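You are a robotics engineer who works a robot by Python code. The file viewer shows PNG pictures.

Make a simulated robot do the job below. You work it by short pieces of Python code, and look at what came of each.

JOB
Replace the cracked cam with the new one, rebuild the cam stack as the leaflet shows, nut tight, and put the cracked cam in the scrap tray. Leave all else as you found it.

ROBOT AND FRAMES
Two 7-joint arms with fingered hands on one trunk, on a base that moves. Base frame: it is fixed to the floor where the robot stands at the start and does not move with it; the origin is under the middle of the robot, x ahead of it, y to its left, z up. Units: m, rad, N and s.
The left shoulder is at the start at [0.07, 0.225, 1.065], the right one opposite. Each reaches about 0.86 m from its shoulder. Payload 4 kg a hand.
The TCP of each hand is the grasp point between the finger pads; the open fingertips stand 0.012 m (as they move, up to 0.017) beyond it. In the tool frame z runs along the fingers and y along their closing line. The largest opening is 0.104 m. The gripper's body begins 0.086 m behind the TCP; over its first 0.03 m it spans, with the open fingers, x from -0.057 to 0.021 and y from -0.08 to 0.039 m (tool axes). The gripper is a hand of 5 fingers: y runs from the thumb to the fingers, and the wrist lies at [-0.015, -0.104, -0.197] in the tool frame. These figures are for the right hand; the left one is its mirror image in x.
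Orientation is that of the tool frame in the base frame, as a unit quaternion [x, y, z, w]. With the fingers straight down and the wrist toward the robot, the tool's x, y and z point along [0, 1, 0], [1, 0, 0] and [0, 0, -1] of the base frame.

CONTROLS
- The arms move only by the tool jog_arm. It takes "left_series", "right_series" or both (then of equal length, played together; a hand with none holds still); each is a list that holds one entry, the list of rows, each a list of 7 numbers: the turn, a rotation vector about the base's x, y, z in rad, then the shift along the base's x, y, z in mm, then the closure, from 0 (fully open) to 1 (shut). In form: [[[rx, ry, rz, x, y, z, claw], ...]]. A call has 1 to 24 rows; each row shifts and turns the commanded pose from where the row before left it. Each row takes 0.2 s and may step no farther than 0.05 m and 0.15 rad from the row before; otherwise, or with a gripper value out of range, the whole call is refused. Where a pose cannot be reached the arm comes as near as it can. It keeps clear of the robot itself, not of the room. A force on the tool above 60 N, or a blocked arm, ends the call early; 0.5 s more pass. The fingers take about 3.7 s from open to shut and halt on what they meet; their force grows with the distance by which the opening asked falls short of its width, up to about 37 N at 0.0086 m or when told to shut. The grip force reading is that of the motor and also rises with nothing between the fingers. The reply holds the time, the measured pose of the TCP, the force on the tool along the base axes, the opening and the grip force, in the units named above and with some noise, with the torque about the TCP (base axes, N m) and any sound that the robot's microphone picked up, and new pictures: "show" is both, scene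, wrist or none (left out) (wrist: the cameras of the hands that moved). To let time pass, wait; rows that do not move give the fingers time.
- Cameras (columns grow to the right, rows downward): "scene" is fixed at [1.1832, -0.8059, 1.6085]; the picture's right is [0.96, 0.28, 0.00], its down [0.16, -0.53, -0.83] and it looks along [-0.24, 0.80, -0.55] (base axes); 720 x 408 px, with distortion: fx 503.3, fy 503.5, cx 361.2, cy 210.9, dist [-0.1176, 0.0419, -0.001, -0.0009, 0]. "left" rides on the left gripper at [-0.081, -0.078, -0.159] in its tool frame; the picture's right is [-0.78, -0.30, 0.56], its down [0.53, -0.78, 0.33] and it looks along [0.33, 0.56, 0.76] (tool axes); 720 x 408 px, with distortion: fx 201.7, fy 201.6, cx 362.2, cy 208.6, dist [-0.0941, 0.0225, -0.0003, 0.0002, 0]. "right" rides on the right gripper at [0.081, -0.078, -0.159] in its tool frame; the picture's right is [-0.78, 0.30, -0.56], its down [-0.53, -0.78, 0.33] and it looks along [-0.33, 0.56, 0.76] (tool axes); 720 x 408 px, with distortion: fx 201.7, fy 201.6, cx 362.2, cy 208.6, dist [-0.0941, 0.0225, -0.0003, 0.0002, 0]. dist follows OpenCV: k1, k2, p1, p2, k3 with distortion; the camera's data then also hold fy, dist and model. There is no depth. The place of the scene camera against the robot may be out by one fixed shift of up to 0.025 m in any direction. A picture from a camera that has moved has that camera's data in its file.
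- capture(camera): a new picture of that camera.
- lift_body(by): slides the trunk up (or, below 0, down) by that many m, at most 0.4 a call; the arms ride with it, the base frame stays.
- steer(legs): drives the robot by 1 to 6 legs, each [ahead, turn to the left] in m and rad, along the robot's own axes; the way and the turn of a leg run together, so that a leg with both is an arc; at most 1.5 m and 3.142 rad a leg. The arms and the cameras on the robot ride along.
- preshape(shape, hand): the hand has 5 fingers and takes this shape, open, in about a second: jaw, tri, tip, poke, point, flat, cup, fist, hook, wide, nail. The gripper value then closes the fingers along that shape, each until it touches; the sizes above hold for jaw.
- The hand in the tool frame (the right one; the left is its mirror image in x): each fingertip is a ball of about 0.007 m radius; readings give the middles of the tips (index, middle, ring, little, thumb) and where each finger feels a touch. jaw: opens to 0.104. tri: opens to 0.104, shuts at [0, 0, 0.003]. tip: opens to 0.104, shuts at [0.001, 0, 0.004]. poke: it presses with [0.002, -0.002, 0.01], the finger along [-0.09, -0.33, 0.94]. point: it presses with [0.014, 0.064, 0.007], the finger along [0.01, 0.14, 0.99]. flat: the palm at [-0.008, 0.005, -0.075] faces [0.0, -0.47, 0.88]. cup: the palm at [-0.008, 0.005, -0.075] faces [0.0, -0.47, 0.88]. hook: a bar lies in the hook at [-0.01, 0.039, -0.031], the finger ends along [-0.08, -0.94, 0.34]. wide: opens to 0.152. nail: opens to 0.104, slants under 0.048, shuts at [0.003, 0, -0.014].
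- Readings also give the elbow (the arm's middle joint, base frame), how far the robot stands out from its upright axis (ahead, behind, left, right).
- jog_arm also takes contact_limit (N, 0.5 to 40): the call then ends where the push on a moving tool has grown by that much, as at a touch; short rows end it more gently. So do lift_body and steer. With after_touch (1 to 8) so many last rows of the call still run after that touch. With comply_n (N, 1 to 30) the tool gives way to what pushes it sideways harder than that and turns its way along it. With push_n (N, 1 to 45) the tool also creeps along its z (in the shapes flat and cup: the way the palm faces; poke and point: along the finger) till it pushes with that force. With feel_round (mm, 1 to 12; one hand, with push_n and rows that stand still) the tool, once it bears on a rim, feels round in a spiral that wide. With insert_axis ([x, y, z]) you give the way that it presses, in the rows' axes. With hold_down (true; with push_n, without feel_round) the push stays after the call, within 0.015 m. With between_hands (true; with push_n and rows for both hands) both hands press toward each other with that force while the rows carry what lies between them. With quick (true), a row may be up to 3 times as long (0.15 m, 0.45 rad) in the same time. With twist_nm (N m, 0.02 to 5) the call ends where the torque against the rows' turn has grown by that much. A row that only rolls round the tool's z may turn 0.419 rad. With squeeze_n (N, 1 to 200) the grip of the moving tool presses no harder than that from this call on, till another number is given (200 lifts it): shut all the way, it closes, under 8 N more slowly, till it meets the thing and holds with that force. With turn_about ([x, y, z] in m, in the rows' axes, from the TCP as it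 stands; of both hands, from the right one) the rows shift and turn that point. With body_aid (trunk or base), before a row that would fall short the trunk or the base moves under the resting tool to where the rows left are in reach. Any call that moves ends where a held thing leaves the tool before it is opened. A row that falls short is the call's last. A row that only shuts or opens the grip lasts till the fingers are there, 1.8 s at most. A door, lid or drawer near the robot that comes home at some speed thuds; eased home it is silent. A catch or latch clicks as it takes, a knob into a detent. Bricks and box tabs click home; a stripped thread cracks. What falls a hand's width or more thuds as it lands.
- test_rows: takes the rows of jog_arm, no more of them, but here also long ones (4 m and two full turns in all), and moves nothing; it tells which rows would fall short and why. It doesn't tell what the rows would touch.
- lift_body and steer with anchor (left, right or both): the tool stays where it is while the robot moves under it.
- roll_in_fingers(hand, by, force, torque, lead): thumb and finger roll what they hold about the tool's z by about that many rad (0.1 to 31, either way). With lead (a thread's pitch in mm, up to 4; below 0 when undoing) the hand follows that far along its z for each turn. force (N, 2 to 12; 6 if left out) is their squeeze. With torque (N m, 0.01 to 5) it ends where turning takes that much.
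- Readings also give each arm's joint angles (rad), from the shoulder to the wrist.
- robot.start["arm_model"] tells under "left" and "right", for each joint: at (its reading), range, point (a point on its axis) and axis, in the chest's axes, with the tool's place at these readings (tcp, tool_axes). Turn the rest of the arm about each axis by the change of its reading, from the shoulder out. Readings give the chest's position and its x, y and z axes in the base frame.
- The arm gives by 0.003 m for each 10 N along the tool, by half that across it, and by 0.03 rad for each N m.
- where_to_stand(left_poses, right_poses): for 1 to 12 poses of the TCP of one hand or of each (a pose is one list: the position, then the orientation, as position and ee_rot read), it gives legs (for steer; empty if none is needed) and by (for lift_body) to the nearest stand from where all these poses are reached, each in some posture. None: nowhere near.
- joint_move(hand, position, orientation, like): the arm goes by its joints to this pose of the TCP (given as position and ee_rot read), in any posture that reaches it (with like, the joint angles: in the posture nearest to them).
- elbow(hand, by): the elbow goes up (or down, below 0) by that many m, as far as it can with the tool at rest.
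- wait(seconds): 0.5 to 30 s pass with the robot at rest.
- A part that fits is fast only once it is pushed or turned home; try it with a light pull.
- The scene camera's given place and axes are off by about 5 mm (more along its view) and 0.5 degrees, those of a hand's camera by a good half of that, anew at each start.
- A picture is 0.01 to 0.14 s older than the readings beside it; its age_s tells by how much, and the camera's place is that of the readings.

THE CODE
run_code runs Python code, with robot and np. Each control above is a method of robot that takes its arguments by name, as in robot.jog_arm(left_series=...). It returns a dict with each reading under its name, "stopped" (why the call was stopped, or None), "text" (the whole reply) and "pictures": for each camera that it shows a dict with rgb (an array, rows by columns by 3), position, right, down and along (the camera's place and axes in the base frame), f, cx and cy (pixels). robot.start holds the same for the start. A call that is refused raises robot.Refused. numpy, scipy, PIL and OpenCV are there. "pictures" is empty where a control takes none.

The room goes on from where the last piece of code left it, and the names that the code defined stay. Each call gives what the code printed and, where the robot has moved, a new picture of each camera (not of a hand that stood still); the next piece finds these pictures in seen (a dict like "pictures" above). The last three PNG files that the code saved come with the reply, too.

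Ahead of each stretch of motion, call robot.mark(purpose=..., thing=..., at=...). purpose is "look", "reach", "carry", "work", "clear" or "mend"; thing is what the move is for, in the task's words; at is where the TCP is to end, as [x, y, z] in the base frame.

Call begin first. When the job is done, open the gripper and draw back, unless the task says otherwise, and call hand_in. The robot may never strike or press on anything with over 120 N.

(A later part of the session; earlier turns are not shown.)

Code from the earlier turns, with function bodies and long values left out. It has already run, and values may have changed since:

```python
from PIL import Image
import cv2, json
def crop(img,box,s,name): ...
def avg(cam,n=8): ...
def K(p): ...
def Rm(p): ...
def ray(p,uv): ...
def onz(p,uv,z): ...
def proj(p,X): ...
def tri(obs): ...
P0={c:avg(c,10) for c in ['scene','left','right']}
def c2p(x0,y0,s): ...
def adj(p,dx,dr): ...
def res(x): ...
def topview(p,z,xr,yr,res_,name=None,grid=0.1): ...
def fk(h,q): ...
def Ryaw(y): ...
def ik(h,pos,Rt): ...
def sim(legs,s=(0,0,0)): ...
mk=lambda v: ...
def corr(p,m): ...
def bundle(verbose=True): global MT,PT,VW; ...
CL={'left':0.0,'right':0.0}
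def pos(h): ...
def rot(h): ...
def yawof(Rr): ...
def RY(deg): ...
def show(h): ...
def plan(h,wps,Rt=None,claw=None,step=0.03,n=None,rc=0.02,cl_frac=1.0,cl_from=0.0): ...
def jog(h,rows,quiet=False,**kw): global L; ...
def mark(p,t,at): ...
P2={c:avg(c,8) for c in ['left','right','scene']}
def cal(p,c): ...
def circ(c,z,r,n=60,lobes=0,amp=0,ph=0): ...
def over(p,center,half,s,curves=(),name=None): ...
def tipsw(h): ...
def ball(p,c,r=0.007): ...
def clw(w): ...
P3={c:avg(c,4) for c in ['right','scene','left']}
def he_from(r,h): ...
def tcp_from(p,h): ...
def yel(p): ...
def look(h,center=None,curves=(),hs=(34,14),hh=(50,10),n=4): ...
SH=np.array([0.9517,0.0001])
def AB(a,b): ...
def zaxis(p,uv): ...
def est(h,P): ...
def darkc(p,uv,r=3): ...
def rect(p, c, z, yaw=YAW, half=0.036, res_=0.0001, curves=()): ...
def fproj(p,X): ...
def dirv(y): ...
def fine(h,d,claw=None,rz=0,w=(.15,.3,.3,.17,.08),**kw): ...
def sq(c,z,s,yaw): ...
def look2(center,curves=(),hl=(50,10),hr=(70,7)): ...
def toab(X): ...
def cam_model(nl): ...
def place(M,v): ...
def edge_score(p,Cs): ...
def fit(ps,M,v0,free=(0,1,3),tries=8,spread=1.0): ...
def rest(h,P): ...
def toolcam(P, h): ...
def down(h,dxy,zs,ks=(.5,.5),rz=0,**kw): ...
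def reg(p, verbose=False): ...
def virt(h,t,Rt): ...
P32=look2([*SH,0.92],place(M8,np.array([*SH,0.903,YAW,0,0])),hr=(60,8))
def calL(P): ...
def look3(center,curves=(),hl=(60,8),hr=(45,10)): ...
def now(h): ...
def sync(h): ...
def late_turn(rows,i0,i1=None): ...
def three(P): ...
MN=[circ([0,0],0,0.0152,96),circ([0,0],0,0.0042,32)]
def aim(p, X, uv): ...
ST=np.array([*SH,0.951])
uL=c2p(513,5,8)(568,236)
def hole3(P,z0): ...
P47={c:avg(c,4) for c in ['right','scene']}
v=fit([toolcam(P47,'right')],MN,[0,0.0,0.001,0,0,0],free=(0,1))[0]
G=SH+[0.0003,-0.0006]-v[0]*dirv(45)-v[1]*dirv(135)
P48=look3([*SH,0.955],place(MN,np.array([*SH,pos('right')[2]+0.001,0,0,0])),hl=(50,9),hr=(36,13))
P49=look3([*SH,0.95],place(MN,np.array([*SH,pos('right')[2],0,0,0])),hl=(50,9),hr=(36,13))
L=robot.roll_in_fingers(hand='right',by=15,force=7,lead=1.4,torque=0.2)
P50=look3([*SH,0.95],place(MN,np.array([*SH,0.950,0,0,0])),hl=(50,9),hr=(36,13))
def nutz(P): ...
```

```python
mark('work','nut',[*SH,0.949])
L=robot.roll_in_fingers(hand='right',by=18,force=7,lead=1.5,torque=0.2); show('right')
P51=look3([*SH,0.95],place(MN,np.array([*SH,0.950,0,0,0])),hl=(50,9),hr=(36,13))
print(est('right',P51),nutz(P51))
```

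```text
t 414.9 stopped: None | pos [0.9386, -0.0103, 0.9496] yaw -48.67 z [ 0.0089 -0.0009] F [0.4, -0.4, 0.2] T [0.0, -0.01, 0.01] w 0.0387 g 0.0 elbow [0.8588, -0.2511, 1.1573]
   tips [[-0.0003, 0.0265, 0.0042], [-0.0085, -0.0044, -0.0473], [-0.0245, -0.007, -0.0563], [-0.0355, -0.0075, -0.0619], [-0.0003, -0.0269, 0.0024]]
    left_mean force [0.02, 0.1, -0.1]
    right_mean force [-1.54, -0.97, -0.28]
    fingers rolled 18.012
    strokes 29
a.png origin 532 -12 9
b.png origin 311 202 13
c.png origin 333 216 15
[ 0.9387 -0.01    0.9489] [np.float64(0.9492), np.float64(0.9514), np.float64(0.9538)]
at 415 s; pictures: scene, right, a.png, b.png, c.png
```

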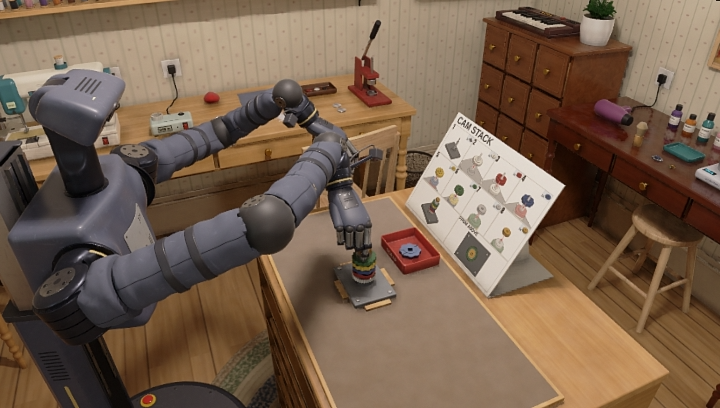

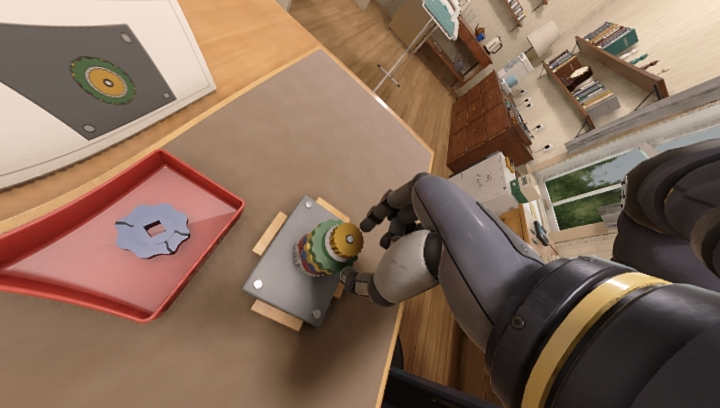

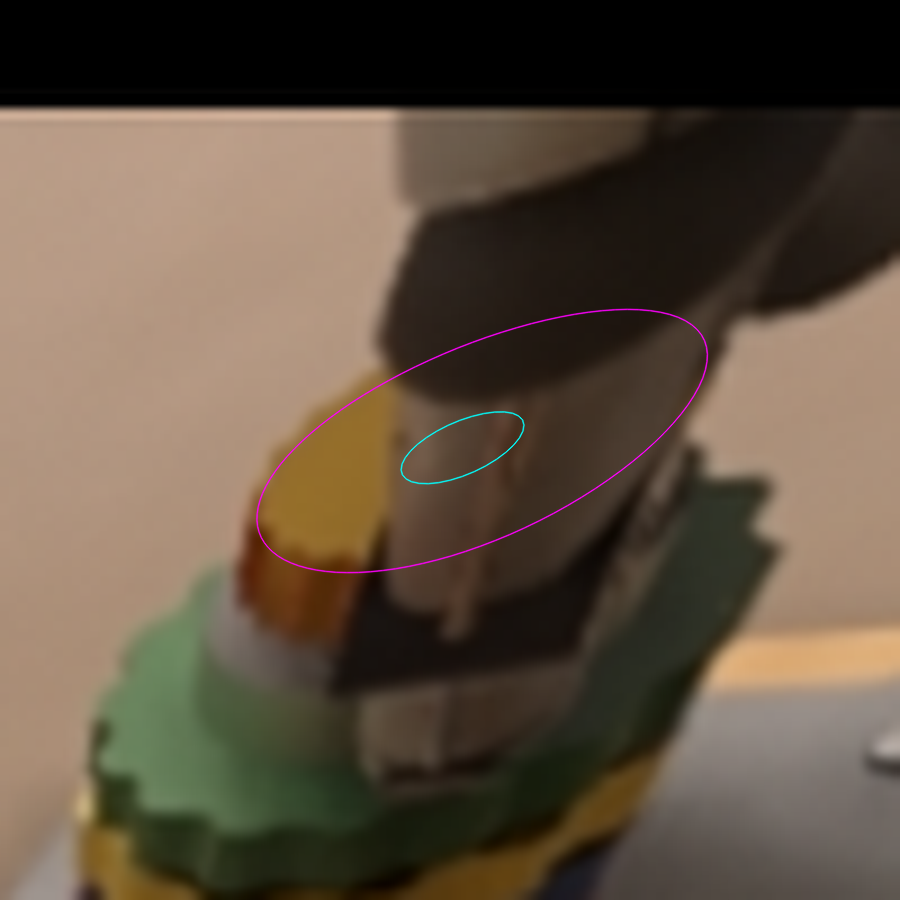

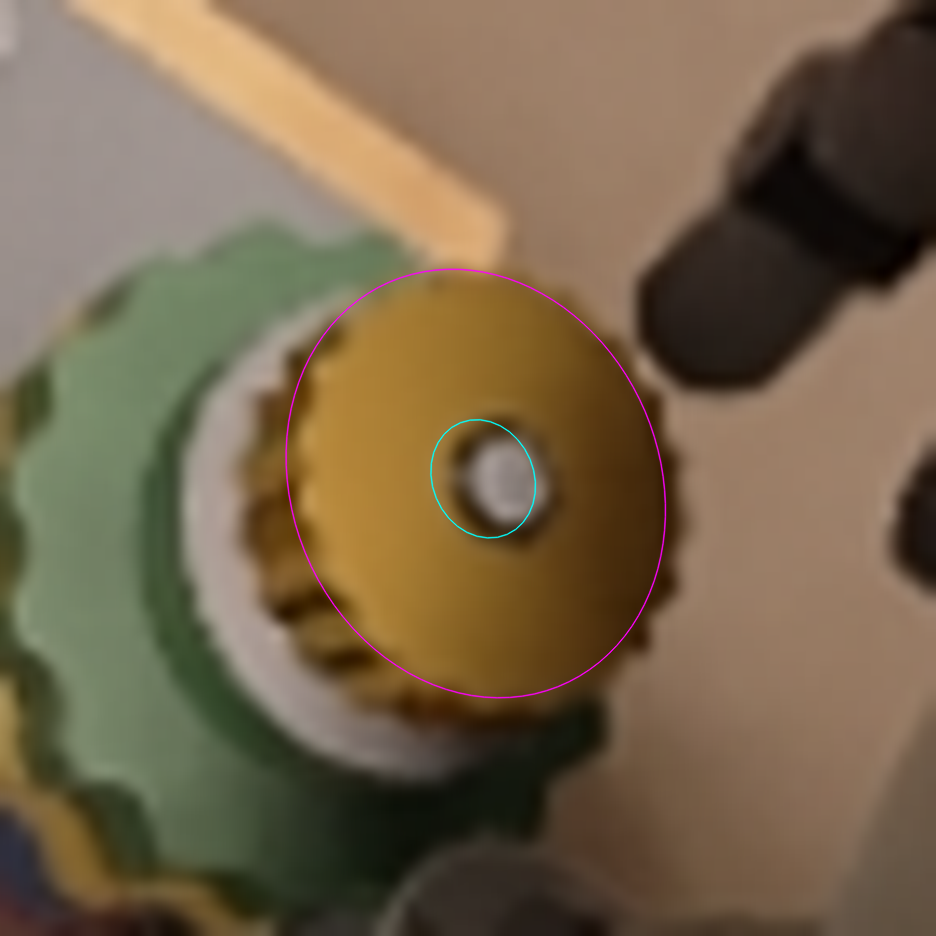

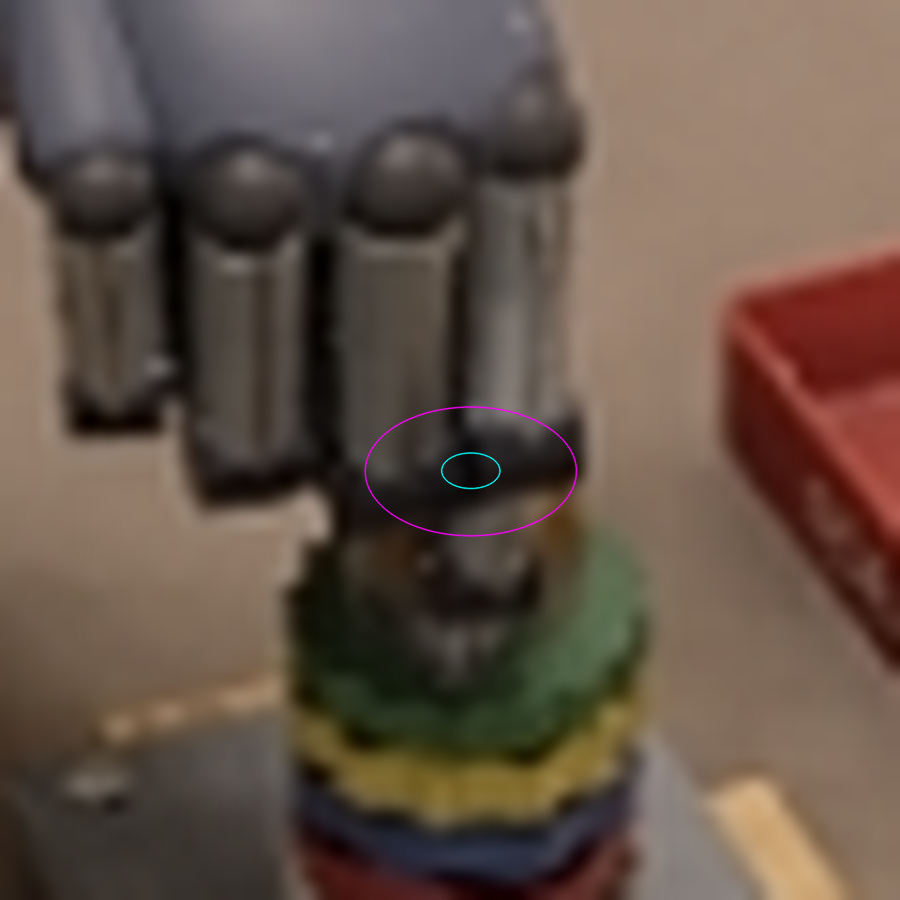

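```python
print(L['text'])
print(robot.test_rows(right_series=[[[0,0,0,0,0,0,clw(0.04)]]])['text']); print(tipsw('right').round(3))
for P in (P32,P50,P51): reg(calL(P),True)
a=np.hstack([cv2.resize(P['left']['rgb'][10:175,490:665],None,fx=4,fy=4,interpolation=cv2.INTER_CUBIC) for P in (P50,P51)]); Image.fromarray(a).save('a.png')
a=np.hstack([cv2.resize(P['scene']['rgb'][232:317,328:403],None,fx=9,fy=9,interpolation=cv2.INTER_CUBIC) for P in (P0,P51)]); Image.fromarray(a).save('b.png')
```

```text
clock: 414.9
left_position: [0.793, 0.2468, 0.9898]
left_ee_rot: [0.61, 0.792, 0.002, 0.0]
left_force: [-0.5, 0.0, 0.0]
left_mean force: [0.02, 0.1, -0.1]
left_ft_torque: [0.01, 0.03, 0.0]
left_width: 0.0827
left_grip_force: 0.0
left_shape: tri
left_fingertips: [[-0.0095, 0.0473, 0.0038], [0.0078, 0.0464, 0.0044], [0.0247, -0.0067, -0.0553], [0.0364, -0.0079, -0.062], [0.0003, -0.0489, 0.003]]
left_joint angles: [1.274, 0.998, -0.771, 1.894, 1.216, -1.59, 0.524]
left_elbow: [0.4368, 0.3096, 1.0174]
right_position: [0.9386, -0.0103, 0.9496]
right_ee_rot: [0.936, 0.353, 0.004, 0.002]
right_force: [0.4, -0.4, 0.2]
right_mean force: [-1.54, -0.97, -0.28]
right_ft_torque: [0.0, -0.01, 0.01]
right_width: 0.0387
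right_grip_force: 0.0
right_shape: tip
right_fingertips: [[-0.0003, 0.0265, 0.0042], [-0.0085, -0.0044, -0.0473], [-0.0245, -0.007, -0.0563], [-0.0355, -0.0075, -0.0619], [-0.0003, -0.0269, 0.0024]]
right_joint angles: [1.885, -0.035, -1.772, 1.189, 1.515, -2.004, 2.407]
right_elbow: [0.8588, -0.2511, 1.1573]
trunk travel left (down, up): [-0.557, 0.383]
robot x, y, heading: [0.4289, -0.2469, 0.459]
stands out: [0.622, 0.27, 0.575, 0.308]
chest position: [0.4271, -0.2457, 1.0613]
chest axes: [[0.8975, 0.441, -0.0002], [-0.441, 0.8975, -0.0002], [0.0001, 0.0003, 1.0]]
fingers rolled: 18.012
strokes: 29
every row is in reach
right fingertips at the last pose, as now bent (base frame): [[0.955, -0.029, 0.945], [0.927, -0.012, 0.996], [0.913, -0.02, 1.005], [0.904, -0.027, 1.011], [0.92, 0.011, 0.946]]
[[ 0.956 -0.03   0.946]
 [ 0.929 -0.013  0.997]
 [ 0.915 -0.021  1.006]
 [ 0.906 -0.028  1.011]
 [ 0.921  0.01   0.947]]
[('near_left', array([ 2. , -1.5]), np.float64(9.1)), ('far_left', array([ 2.1, -0.9]), np.float64(7.4)), ('far_right', array([ 7.1, -2.1]), np.float64(5.9)), ('near_right', array([ 2. , -1.6]), np.float64(9.1))]
[('near_left', array([ 2.3, -1.6]), np.float64(9.0)), ('far_left', array([ 2.5, -0.6]), np.float64(7.5)), ('far_right', array([-6.1,  5.4]), np.float64(9.0)), ('near_right', array([ 2.5, -1.9]), np.float64(15.8))]
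[('near_left', array([ 1.5, -1. ]), np.float64(14.2)), ('far_left', array([ 2.1, -0.1]), np.float64(8.0)), ('far_right', array([-12.1,  17.1]), np.float64(11.3)), ('near_right', array([ 1.2, -1.7]), np.float64(11.2))]
at 415 s; pictures: scene, a.png, b.png
```

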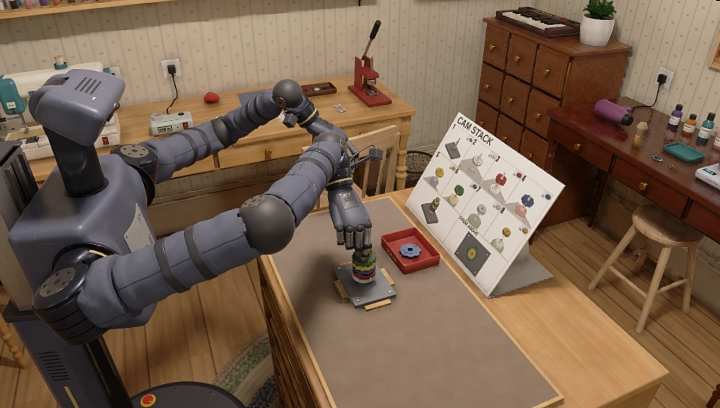

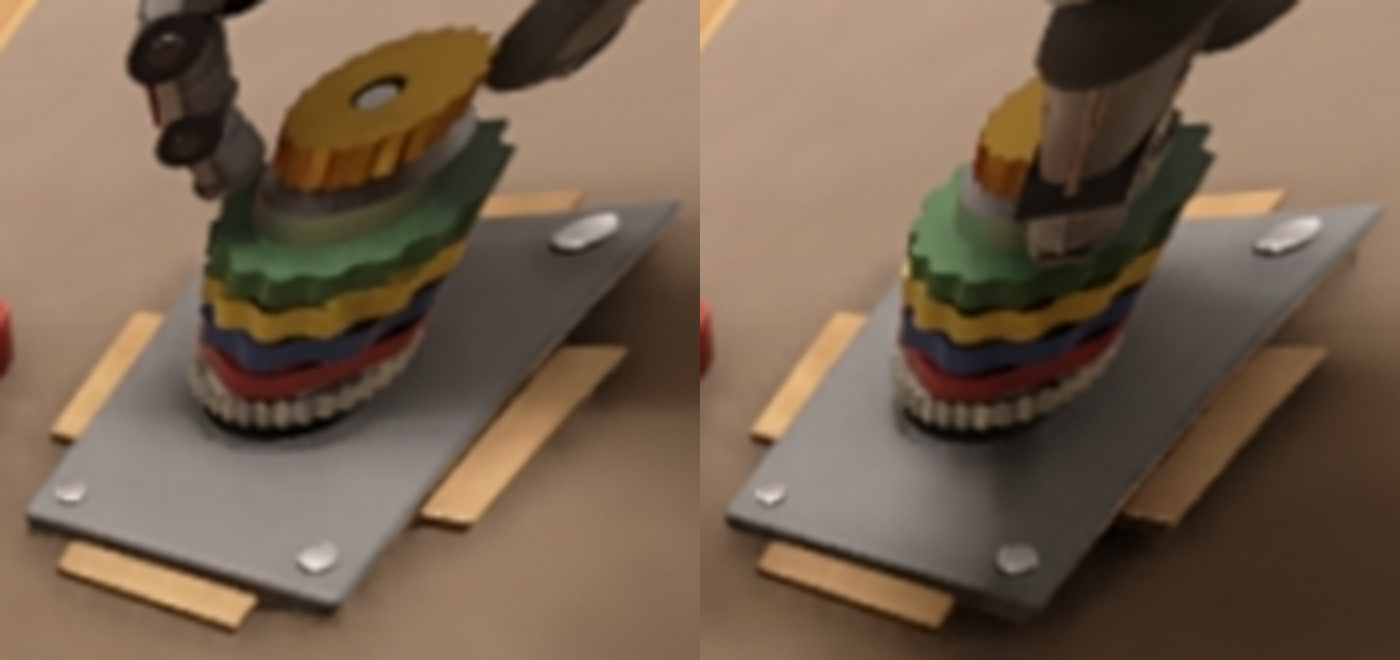

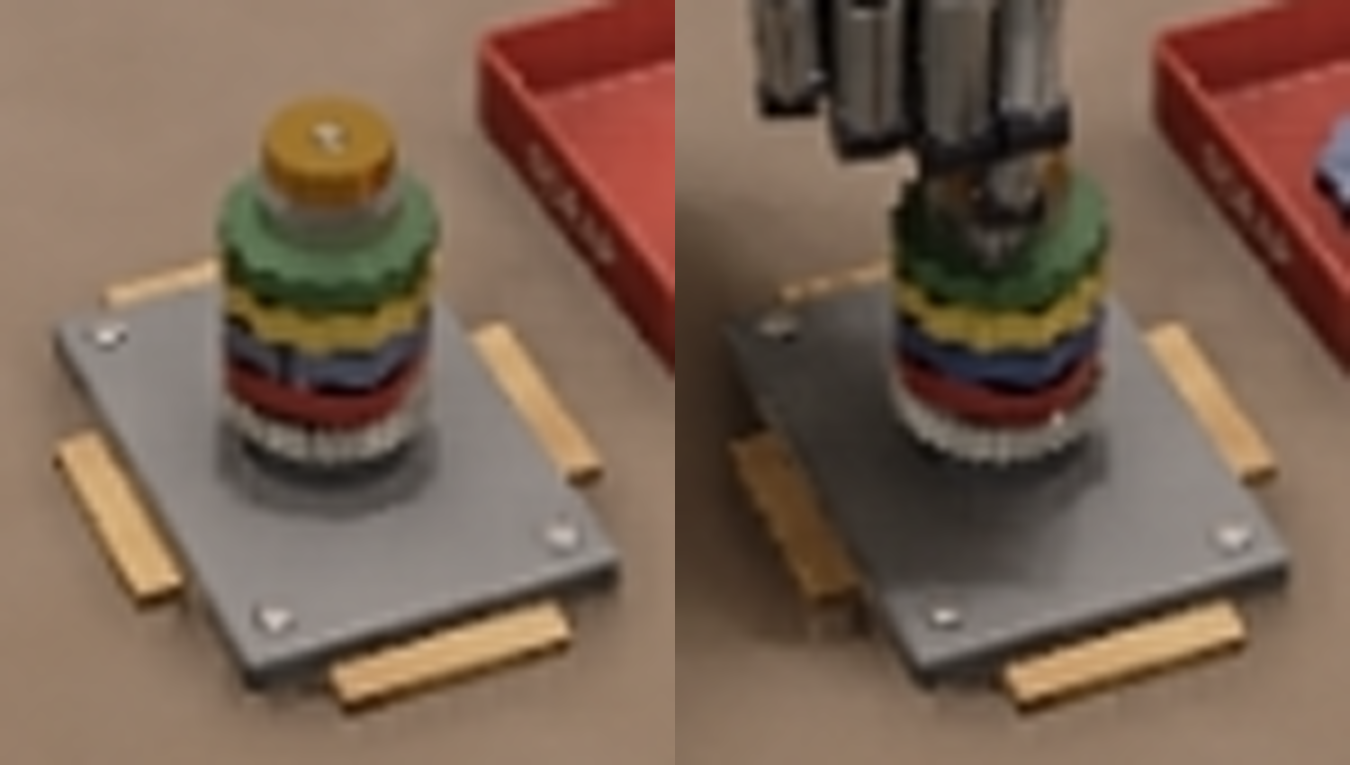

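```python
P52={c:avg(c,8) for c in ['left','right','scene']}; P52['L']=L
for a in ['position','right','down','along']: P52['left'][a]=P32['left'][a]
def bright(p,uv,r):
    g=p['avg'].mean(-1); x,y=np.round(uv).astype(int)
    for _ in range(4):
        w=g[y-r:y+r+1,x-r:x+r+1]; w=np.clip(w-(np.median(w)+w.max())/2+0.2*(w.max()-np.median(w)),0,None); Y,X=np.mgrid[y-r:y+r+1,x-r:x+r+1]
        c=np.array([(w*X).sum(),(w*Y).sum()])/w.sum(); x,y=np.round(c).astype(int)
    return c
for k in ['screw_near_left','screw_near_right','screw_far_right']:
    u=fproj(VW['s0'],PT[k])[0]
    print(k,[bright(P['scene'],u,2).round(2) for P in (P0,P50,P51,P52)])
reg(cal(P52['right'],'right'),True); reg(calL(P52),True)
crop(P52['right']['rgb'],(235,185,375,335),7,'a.png')
a=np.vstack([cv2.resize((255*(P['left']['avg'][115:172,492:615]/255)**0.7).astype(np.uint8),None,fx=9,fy=9,interpolation=cv2.INTER_CUBIC) for P in (P50,P52)]); Image.fromarray(a).save('b.png')
a=np.hstack([cv2.resize((255*(P['scene']['avg'][252:317,328:403]/255)**0.7).astype(np.uint8),None,fx=9,fy=9,interpolation=cv2.INTER_CUBIC) for P in (P50,P52)]); Image.fromarray(a).save('c.png')
```

```text
screw_near_left [array([339.5 , 268.79]), array([339.69, 268.71]), array([338.85, 267.71]), array([338.84, 267.72])]
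screw_near_right [array([358.11, 300.26]), array([358.11, 300.3 ]), array([357.44, 300.  ]), array([357.44, 300.  ])]
screw_far_right [array([390.05, 291.01]), array([390.32, 290.94]), array([389.59, 291.04]), array([389.59, 291.04])]
[('near_left', array([-0.7, -0.9]), np.float64(12.8)), ('far_left', array([-0.1, -1.1]), np.float64(12.0)), ('far_right', array([-0.6, -1.8]), np.float64(9.1)), ('near_right', array([1.8, 1.3]), np.float64(6.9))]
[('near_left', array([ 1.5, -1. ]), np.float64(14.1)), ('far_left', array([ 2.1, -0.1]), np.float64(8.0)), ('far_right', array([-12.1,  17.1]), np.float64(11.3)), ('near_right', array([ 1.2, -1.7]), np.float64(11.2))]
at 415 s; pictures: a.png, b.png, c.png
```

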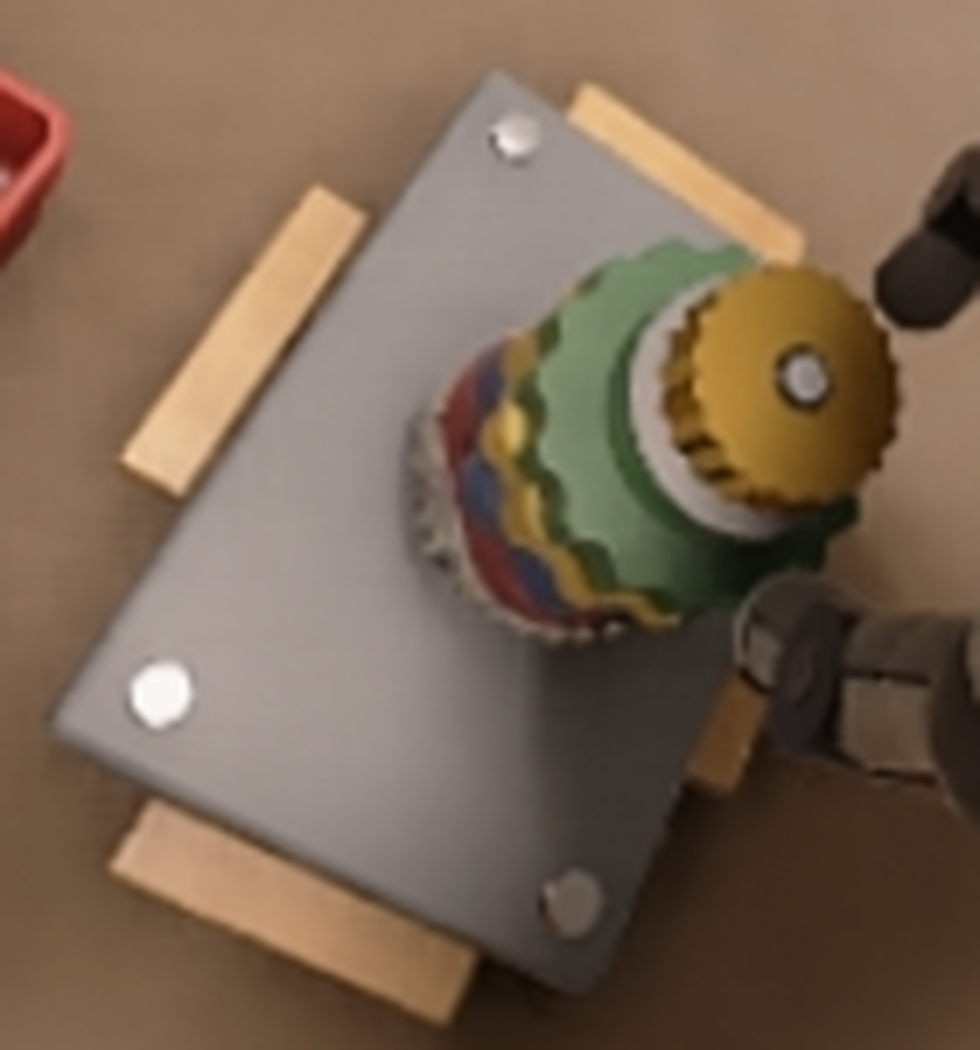

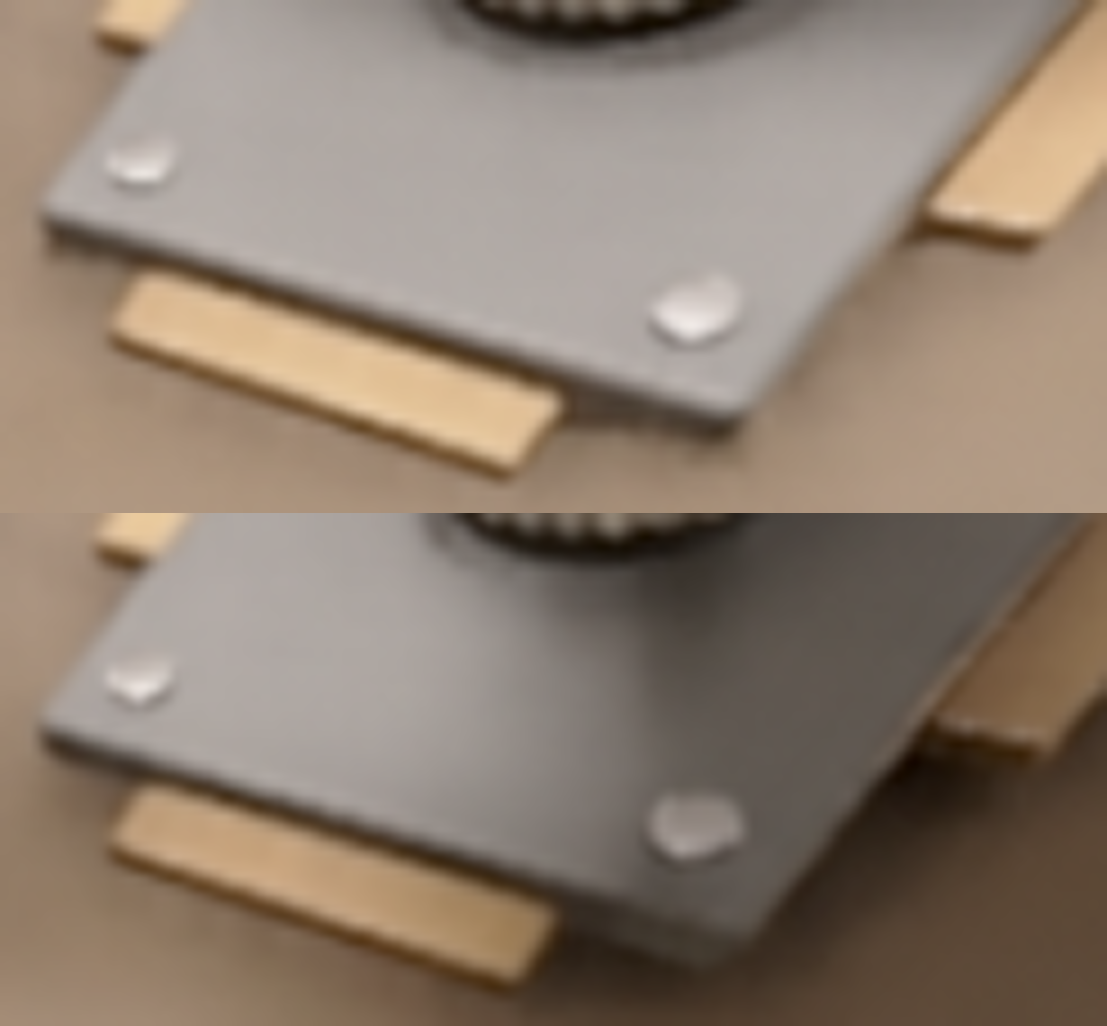

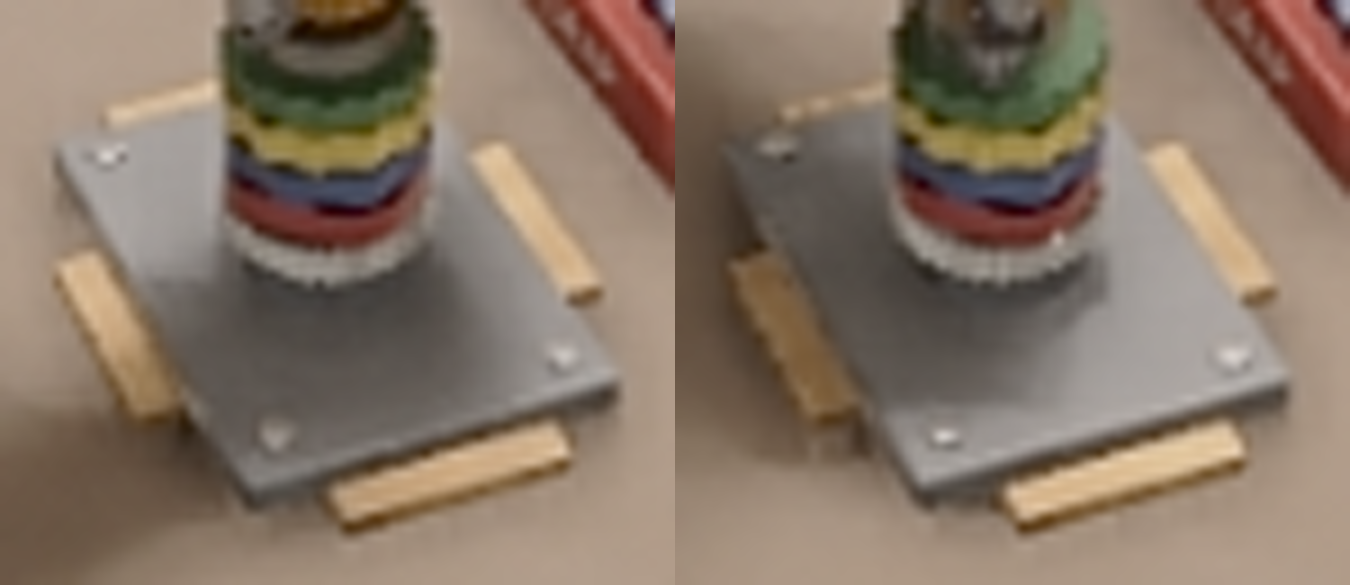

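```python
NUT=np.array([0.9508,-0.0004]); YF=60
G=NUT+0.0015*dirv(YF)
mark('mend','nut',[*G,0.949])
L=robot.preshape(shape='tri',hand='right'); CL['right']=0.0; sync('right'); show('right')
rows=plan('right',[[*G,0.9492]],RY(YF),clw(0.044),n=22,cl_from=0.2)
print(robot.test_rows(right_series=[rows])['text'])
jog('right',rows)
P53=look3([*SH,0.95],place(MN,np.array([*NUT,0.950,0,0,0])),hl=(50,9),hr=(36,13))
print(est('right',P53),G,fit([toolcam(P53,'right')],MN,[-0.001,0,0.9505-est('right',P53)[2],0,0,0],free=(0,1)))
X=hole3(P53,0.9505)
```

```text
t 415.8 stopped: None | pos [np.float64(0.9385455619410376), np.float64(-0.010133557181421945), np.float64(0.9489641692326976)] yaw -48.66 z [ 0.0093 -0.0014] F [0.0, -0.5, -0.3] T [-0.02, -0.01, 0.0] w 0.0947 g 0.0 elbow [0.8588, -0.2511, 1.1573]
   tips [[0.0083, 0.0583, 0.0033], [-0.0088, 0.0531, 0.0044], [-0.0253, -0.0069, -0.0549], [-0.0355, -0.0075, -0.0619], [-0.0003, -0.0588, 0.0017]]
every row is in reach
right fingertips at the last pose, as now bent (base frame): [[0.972, 0.057, 0.946], [0.986, 0.047, 0.945], [0.968, -0.017, 1.004], [0.977, -0.023, 1.011], [0.921, -0.049, 0.947]]
t 420.7 stopped: None | pos [0.951, 0.0014, 0.9495] yaw 59.87 z [0.0044 0.0009] F [0.3, -1.6, 0.8] T [0.0, -0.03, 0.01] w 0.0447 g 0.0 elbow [0.9084, -0.4074, 1.1516]
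   tips [[0.0094, 0.0295, 0.0038], [-0.0092, 0.0305, 0.0037], [-0.0251, -0.0069, -0.0557], [-0.0366, -0.0078, -0.0619], [0.0004, -0.0292, 0.0027]]
    right joints allow a turn about the tool's z of [2.443, -1.92]
a.png origin 532 -12 9
b.png origin 325 214 13
c.png origin 333 216 15
[0.9512 0.0019 0.949 ] [0.9516 0.0009] (array([-0.0011,  0.0005,  0.0015,  0.    ,  0.    ,  0.    ]), np.float64(68.66085052490234))
   [0.1 0.8]
   [-0.8  3. ]
   [ 1.  -0.9]
all [ 0.1  1.7 -1.4] [array([-1.7,  1.7]), array([0.5, 1.6]), array([-0.1, -0.5])]
left+scene [ 0.8  0.2 -1.3] [array([0.1, 0. ]), array([ 0.1, -0. ])]
[('near_left', array([-0.6,  2.8]), np.float64(12.8)), ('far_left', array([-0.3,  2.7]), np.float64(11.1)), ('far_right', array([1.9, 5.3]), np.float64(19.7)), ('near_right', array([-1.3,  2. ]), np.float64(16.9))]
at 421 s; pictures: scene, right, a.png, b.png, c.png
```

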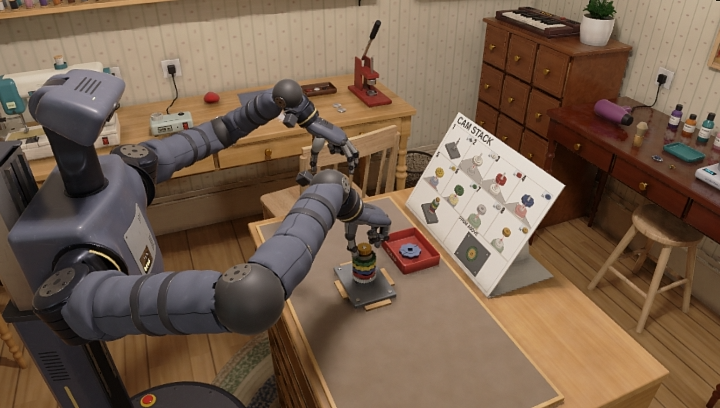

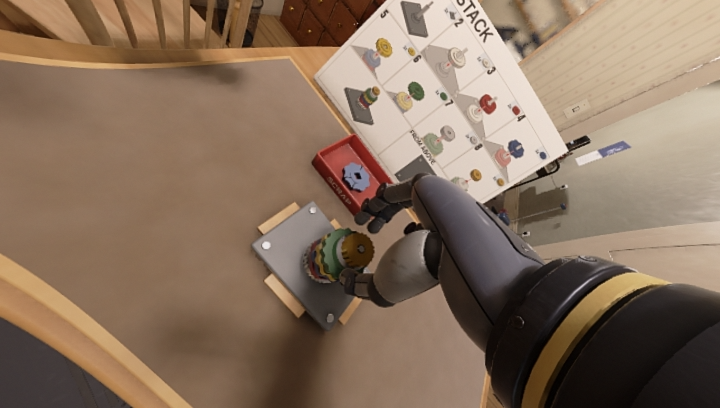

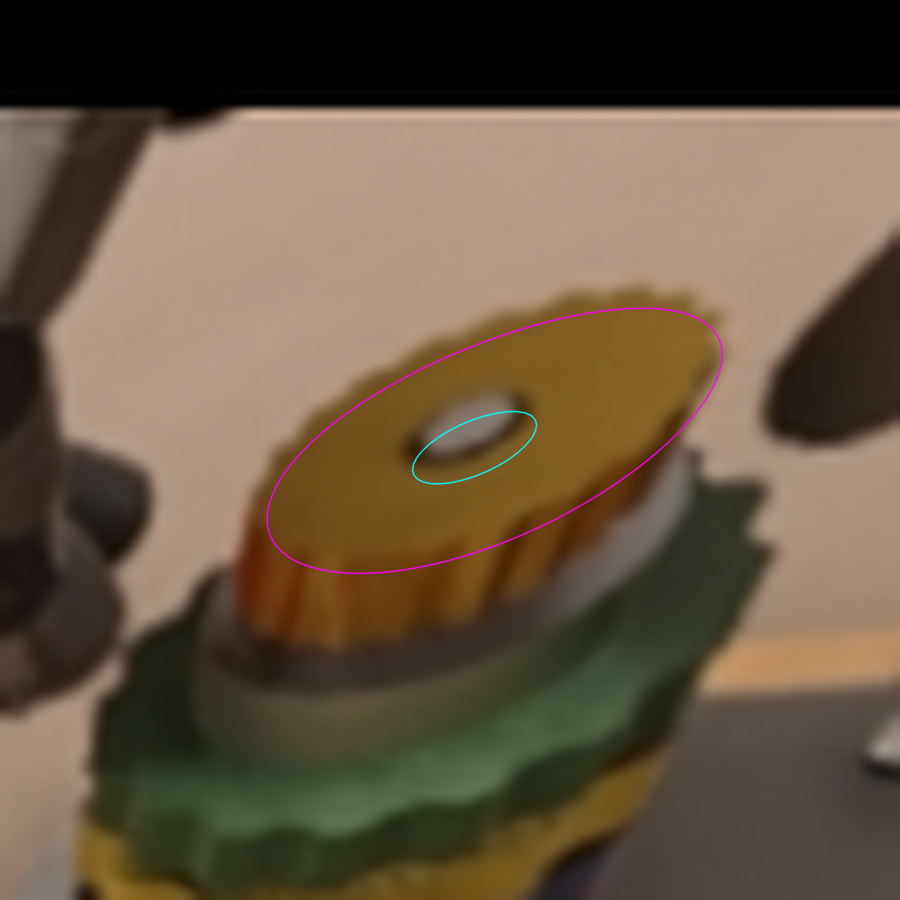

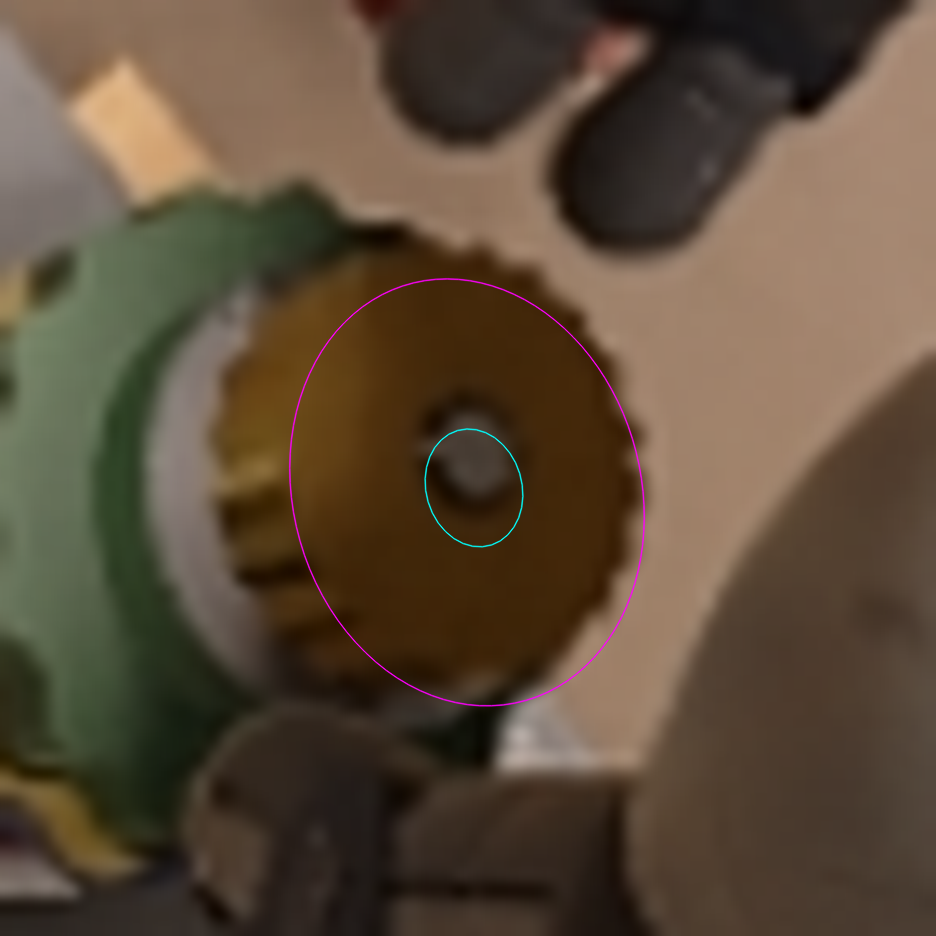

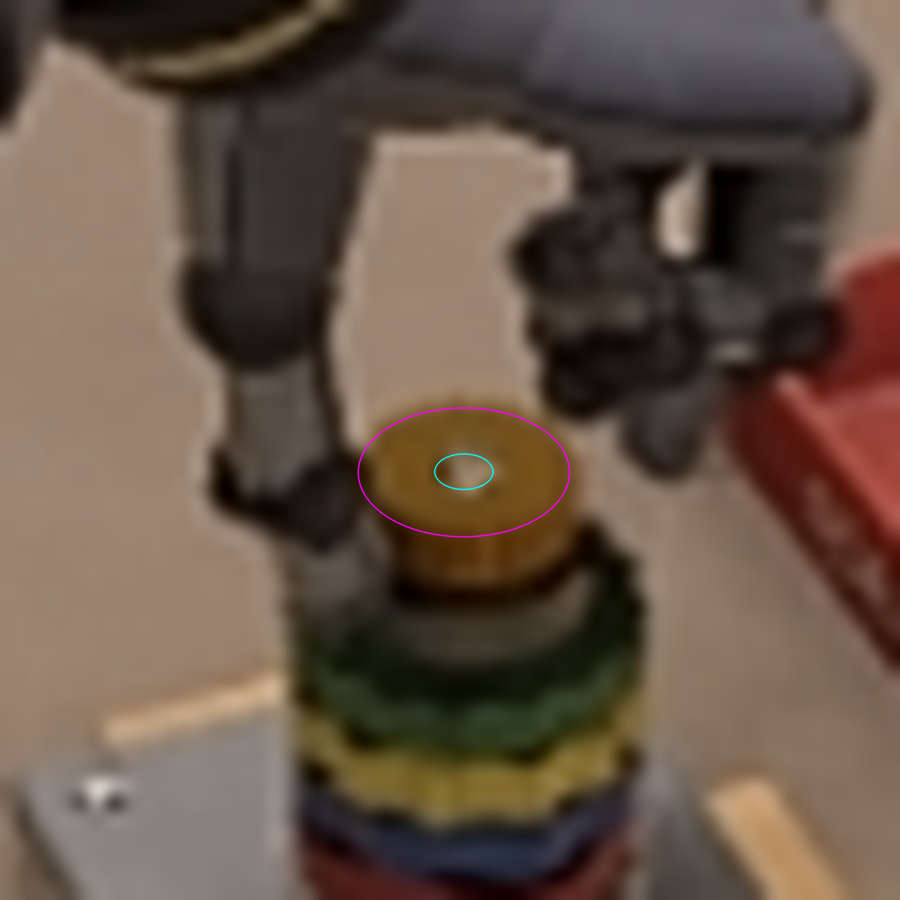

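```python
mark('work','nut',pos('right'))
jog('right',[[0,0,0,0,0,0,1]],squeeze_n=20)
P54={c:avg(c,4) for c in ['left','right','scene']}; P54['L']=L
if np.linalg.norm(L['right_force'])<6:
    jog('right',[[0,0,-0.035,0,0,0,1]]*12,twist_nm=0.3,turn_about=[*(-0.0015*dirv(YF)).tolist(),0.0])
P55=look3([*SH,0.95],[],hl=(50,9),hr=(36,13))
def side(Ps,name,box=(540,0,635,80),s=7,cam='left'):
    x0,y0,x1,y1=box
    Image.fromarray(np.hstack([cv2.resize((255*(P[cam]['avg'][y0:y1,x0:x1]/255)**0.7).astype(np.uint8),None,fx=s,fy=s,interpolation=cv2.INTER_CUBIC) for P in Ps])).save(name)
side([P54,P55],'a.png')
```

```text
t 422.4 stopped: None | pos [0.9499, 0.0018, 0.9488] yaw 59.87 z [ 0.0039 -0.001 ] F [-0.4, 0.2, 0.8] T [-0.05, 0.01, -0.01] w 0.0229 g 14.3 elbow [0.9084, -0.4074, 1.1516]
   tips [[0.008, 0.0165, 0.004], [-0.0093, 0.0149, 0.0031], [-0.0253, -0.0067, -0.0592], [-0.0361, -0.0065, -0.0664], [-0.0001, -0.0209, 0.0032]]
    left_mean force [0.05, -0.06, -0.1]
    right_mean force [0.09, 0.13, 0.25]
    right_touch [[0.0068, 0.0116, 0.0043], [-0.0058, 0.0116, 0.0026], None, None, [0.0004, -0.0161, 0.0033]]
    right joints allow a turn about the tool's z of [2.443, -1.92]
t 426.4 stopped: None | pos [0.9502, 0.0001, 0.9478] yaw 36.25 z [0.0036 0.0027] F [0.1, -3.9, 0.1] T [0.01, -0.04, 0.27] w 0.0191 g 20.3 elbow [0.8936, -0.3815, 1.1779]
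   tips [[0.0086, 0.0153, 0.0043], [-0.0093, 0.0149, 0.0031], [-0.0251, -0.0035, -0.0652], [-0.0369, -0.0053, -0.071], [-0.0036, -0.0201, 0.0033]]
    right_touch [[0.0078, 0.0124, 0.0037], [-0.0063, 0.01, 0.0029], None, None, [-0.0009, -0.0156, 0.0031]]
    right joints allow a turn about the tool's z of [1.92, -2.443]
a.png origin 532 -12 9
b.png origin 325 210 13
c.png origin 333 216 15
at 426 s; pictures: scene, right, b.png, c.png, a.png
```

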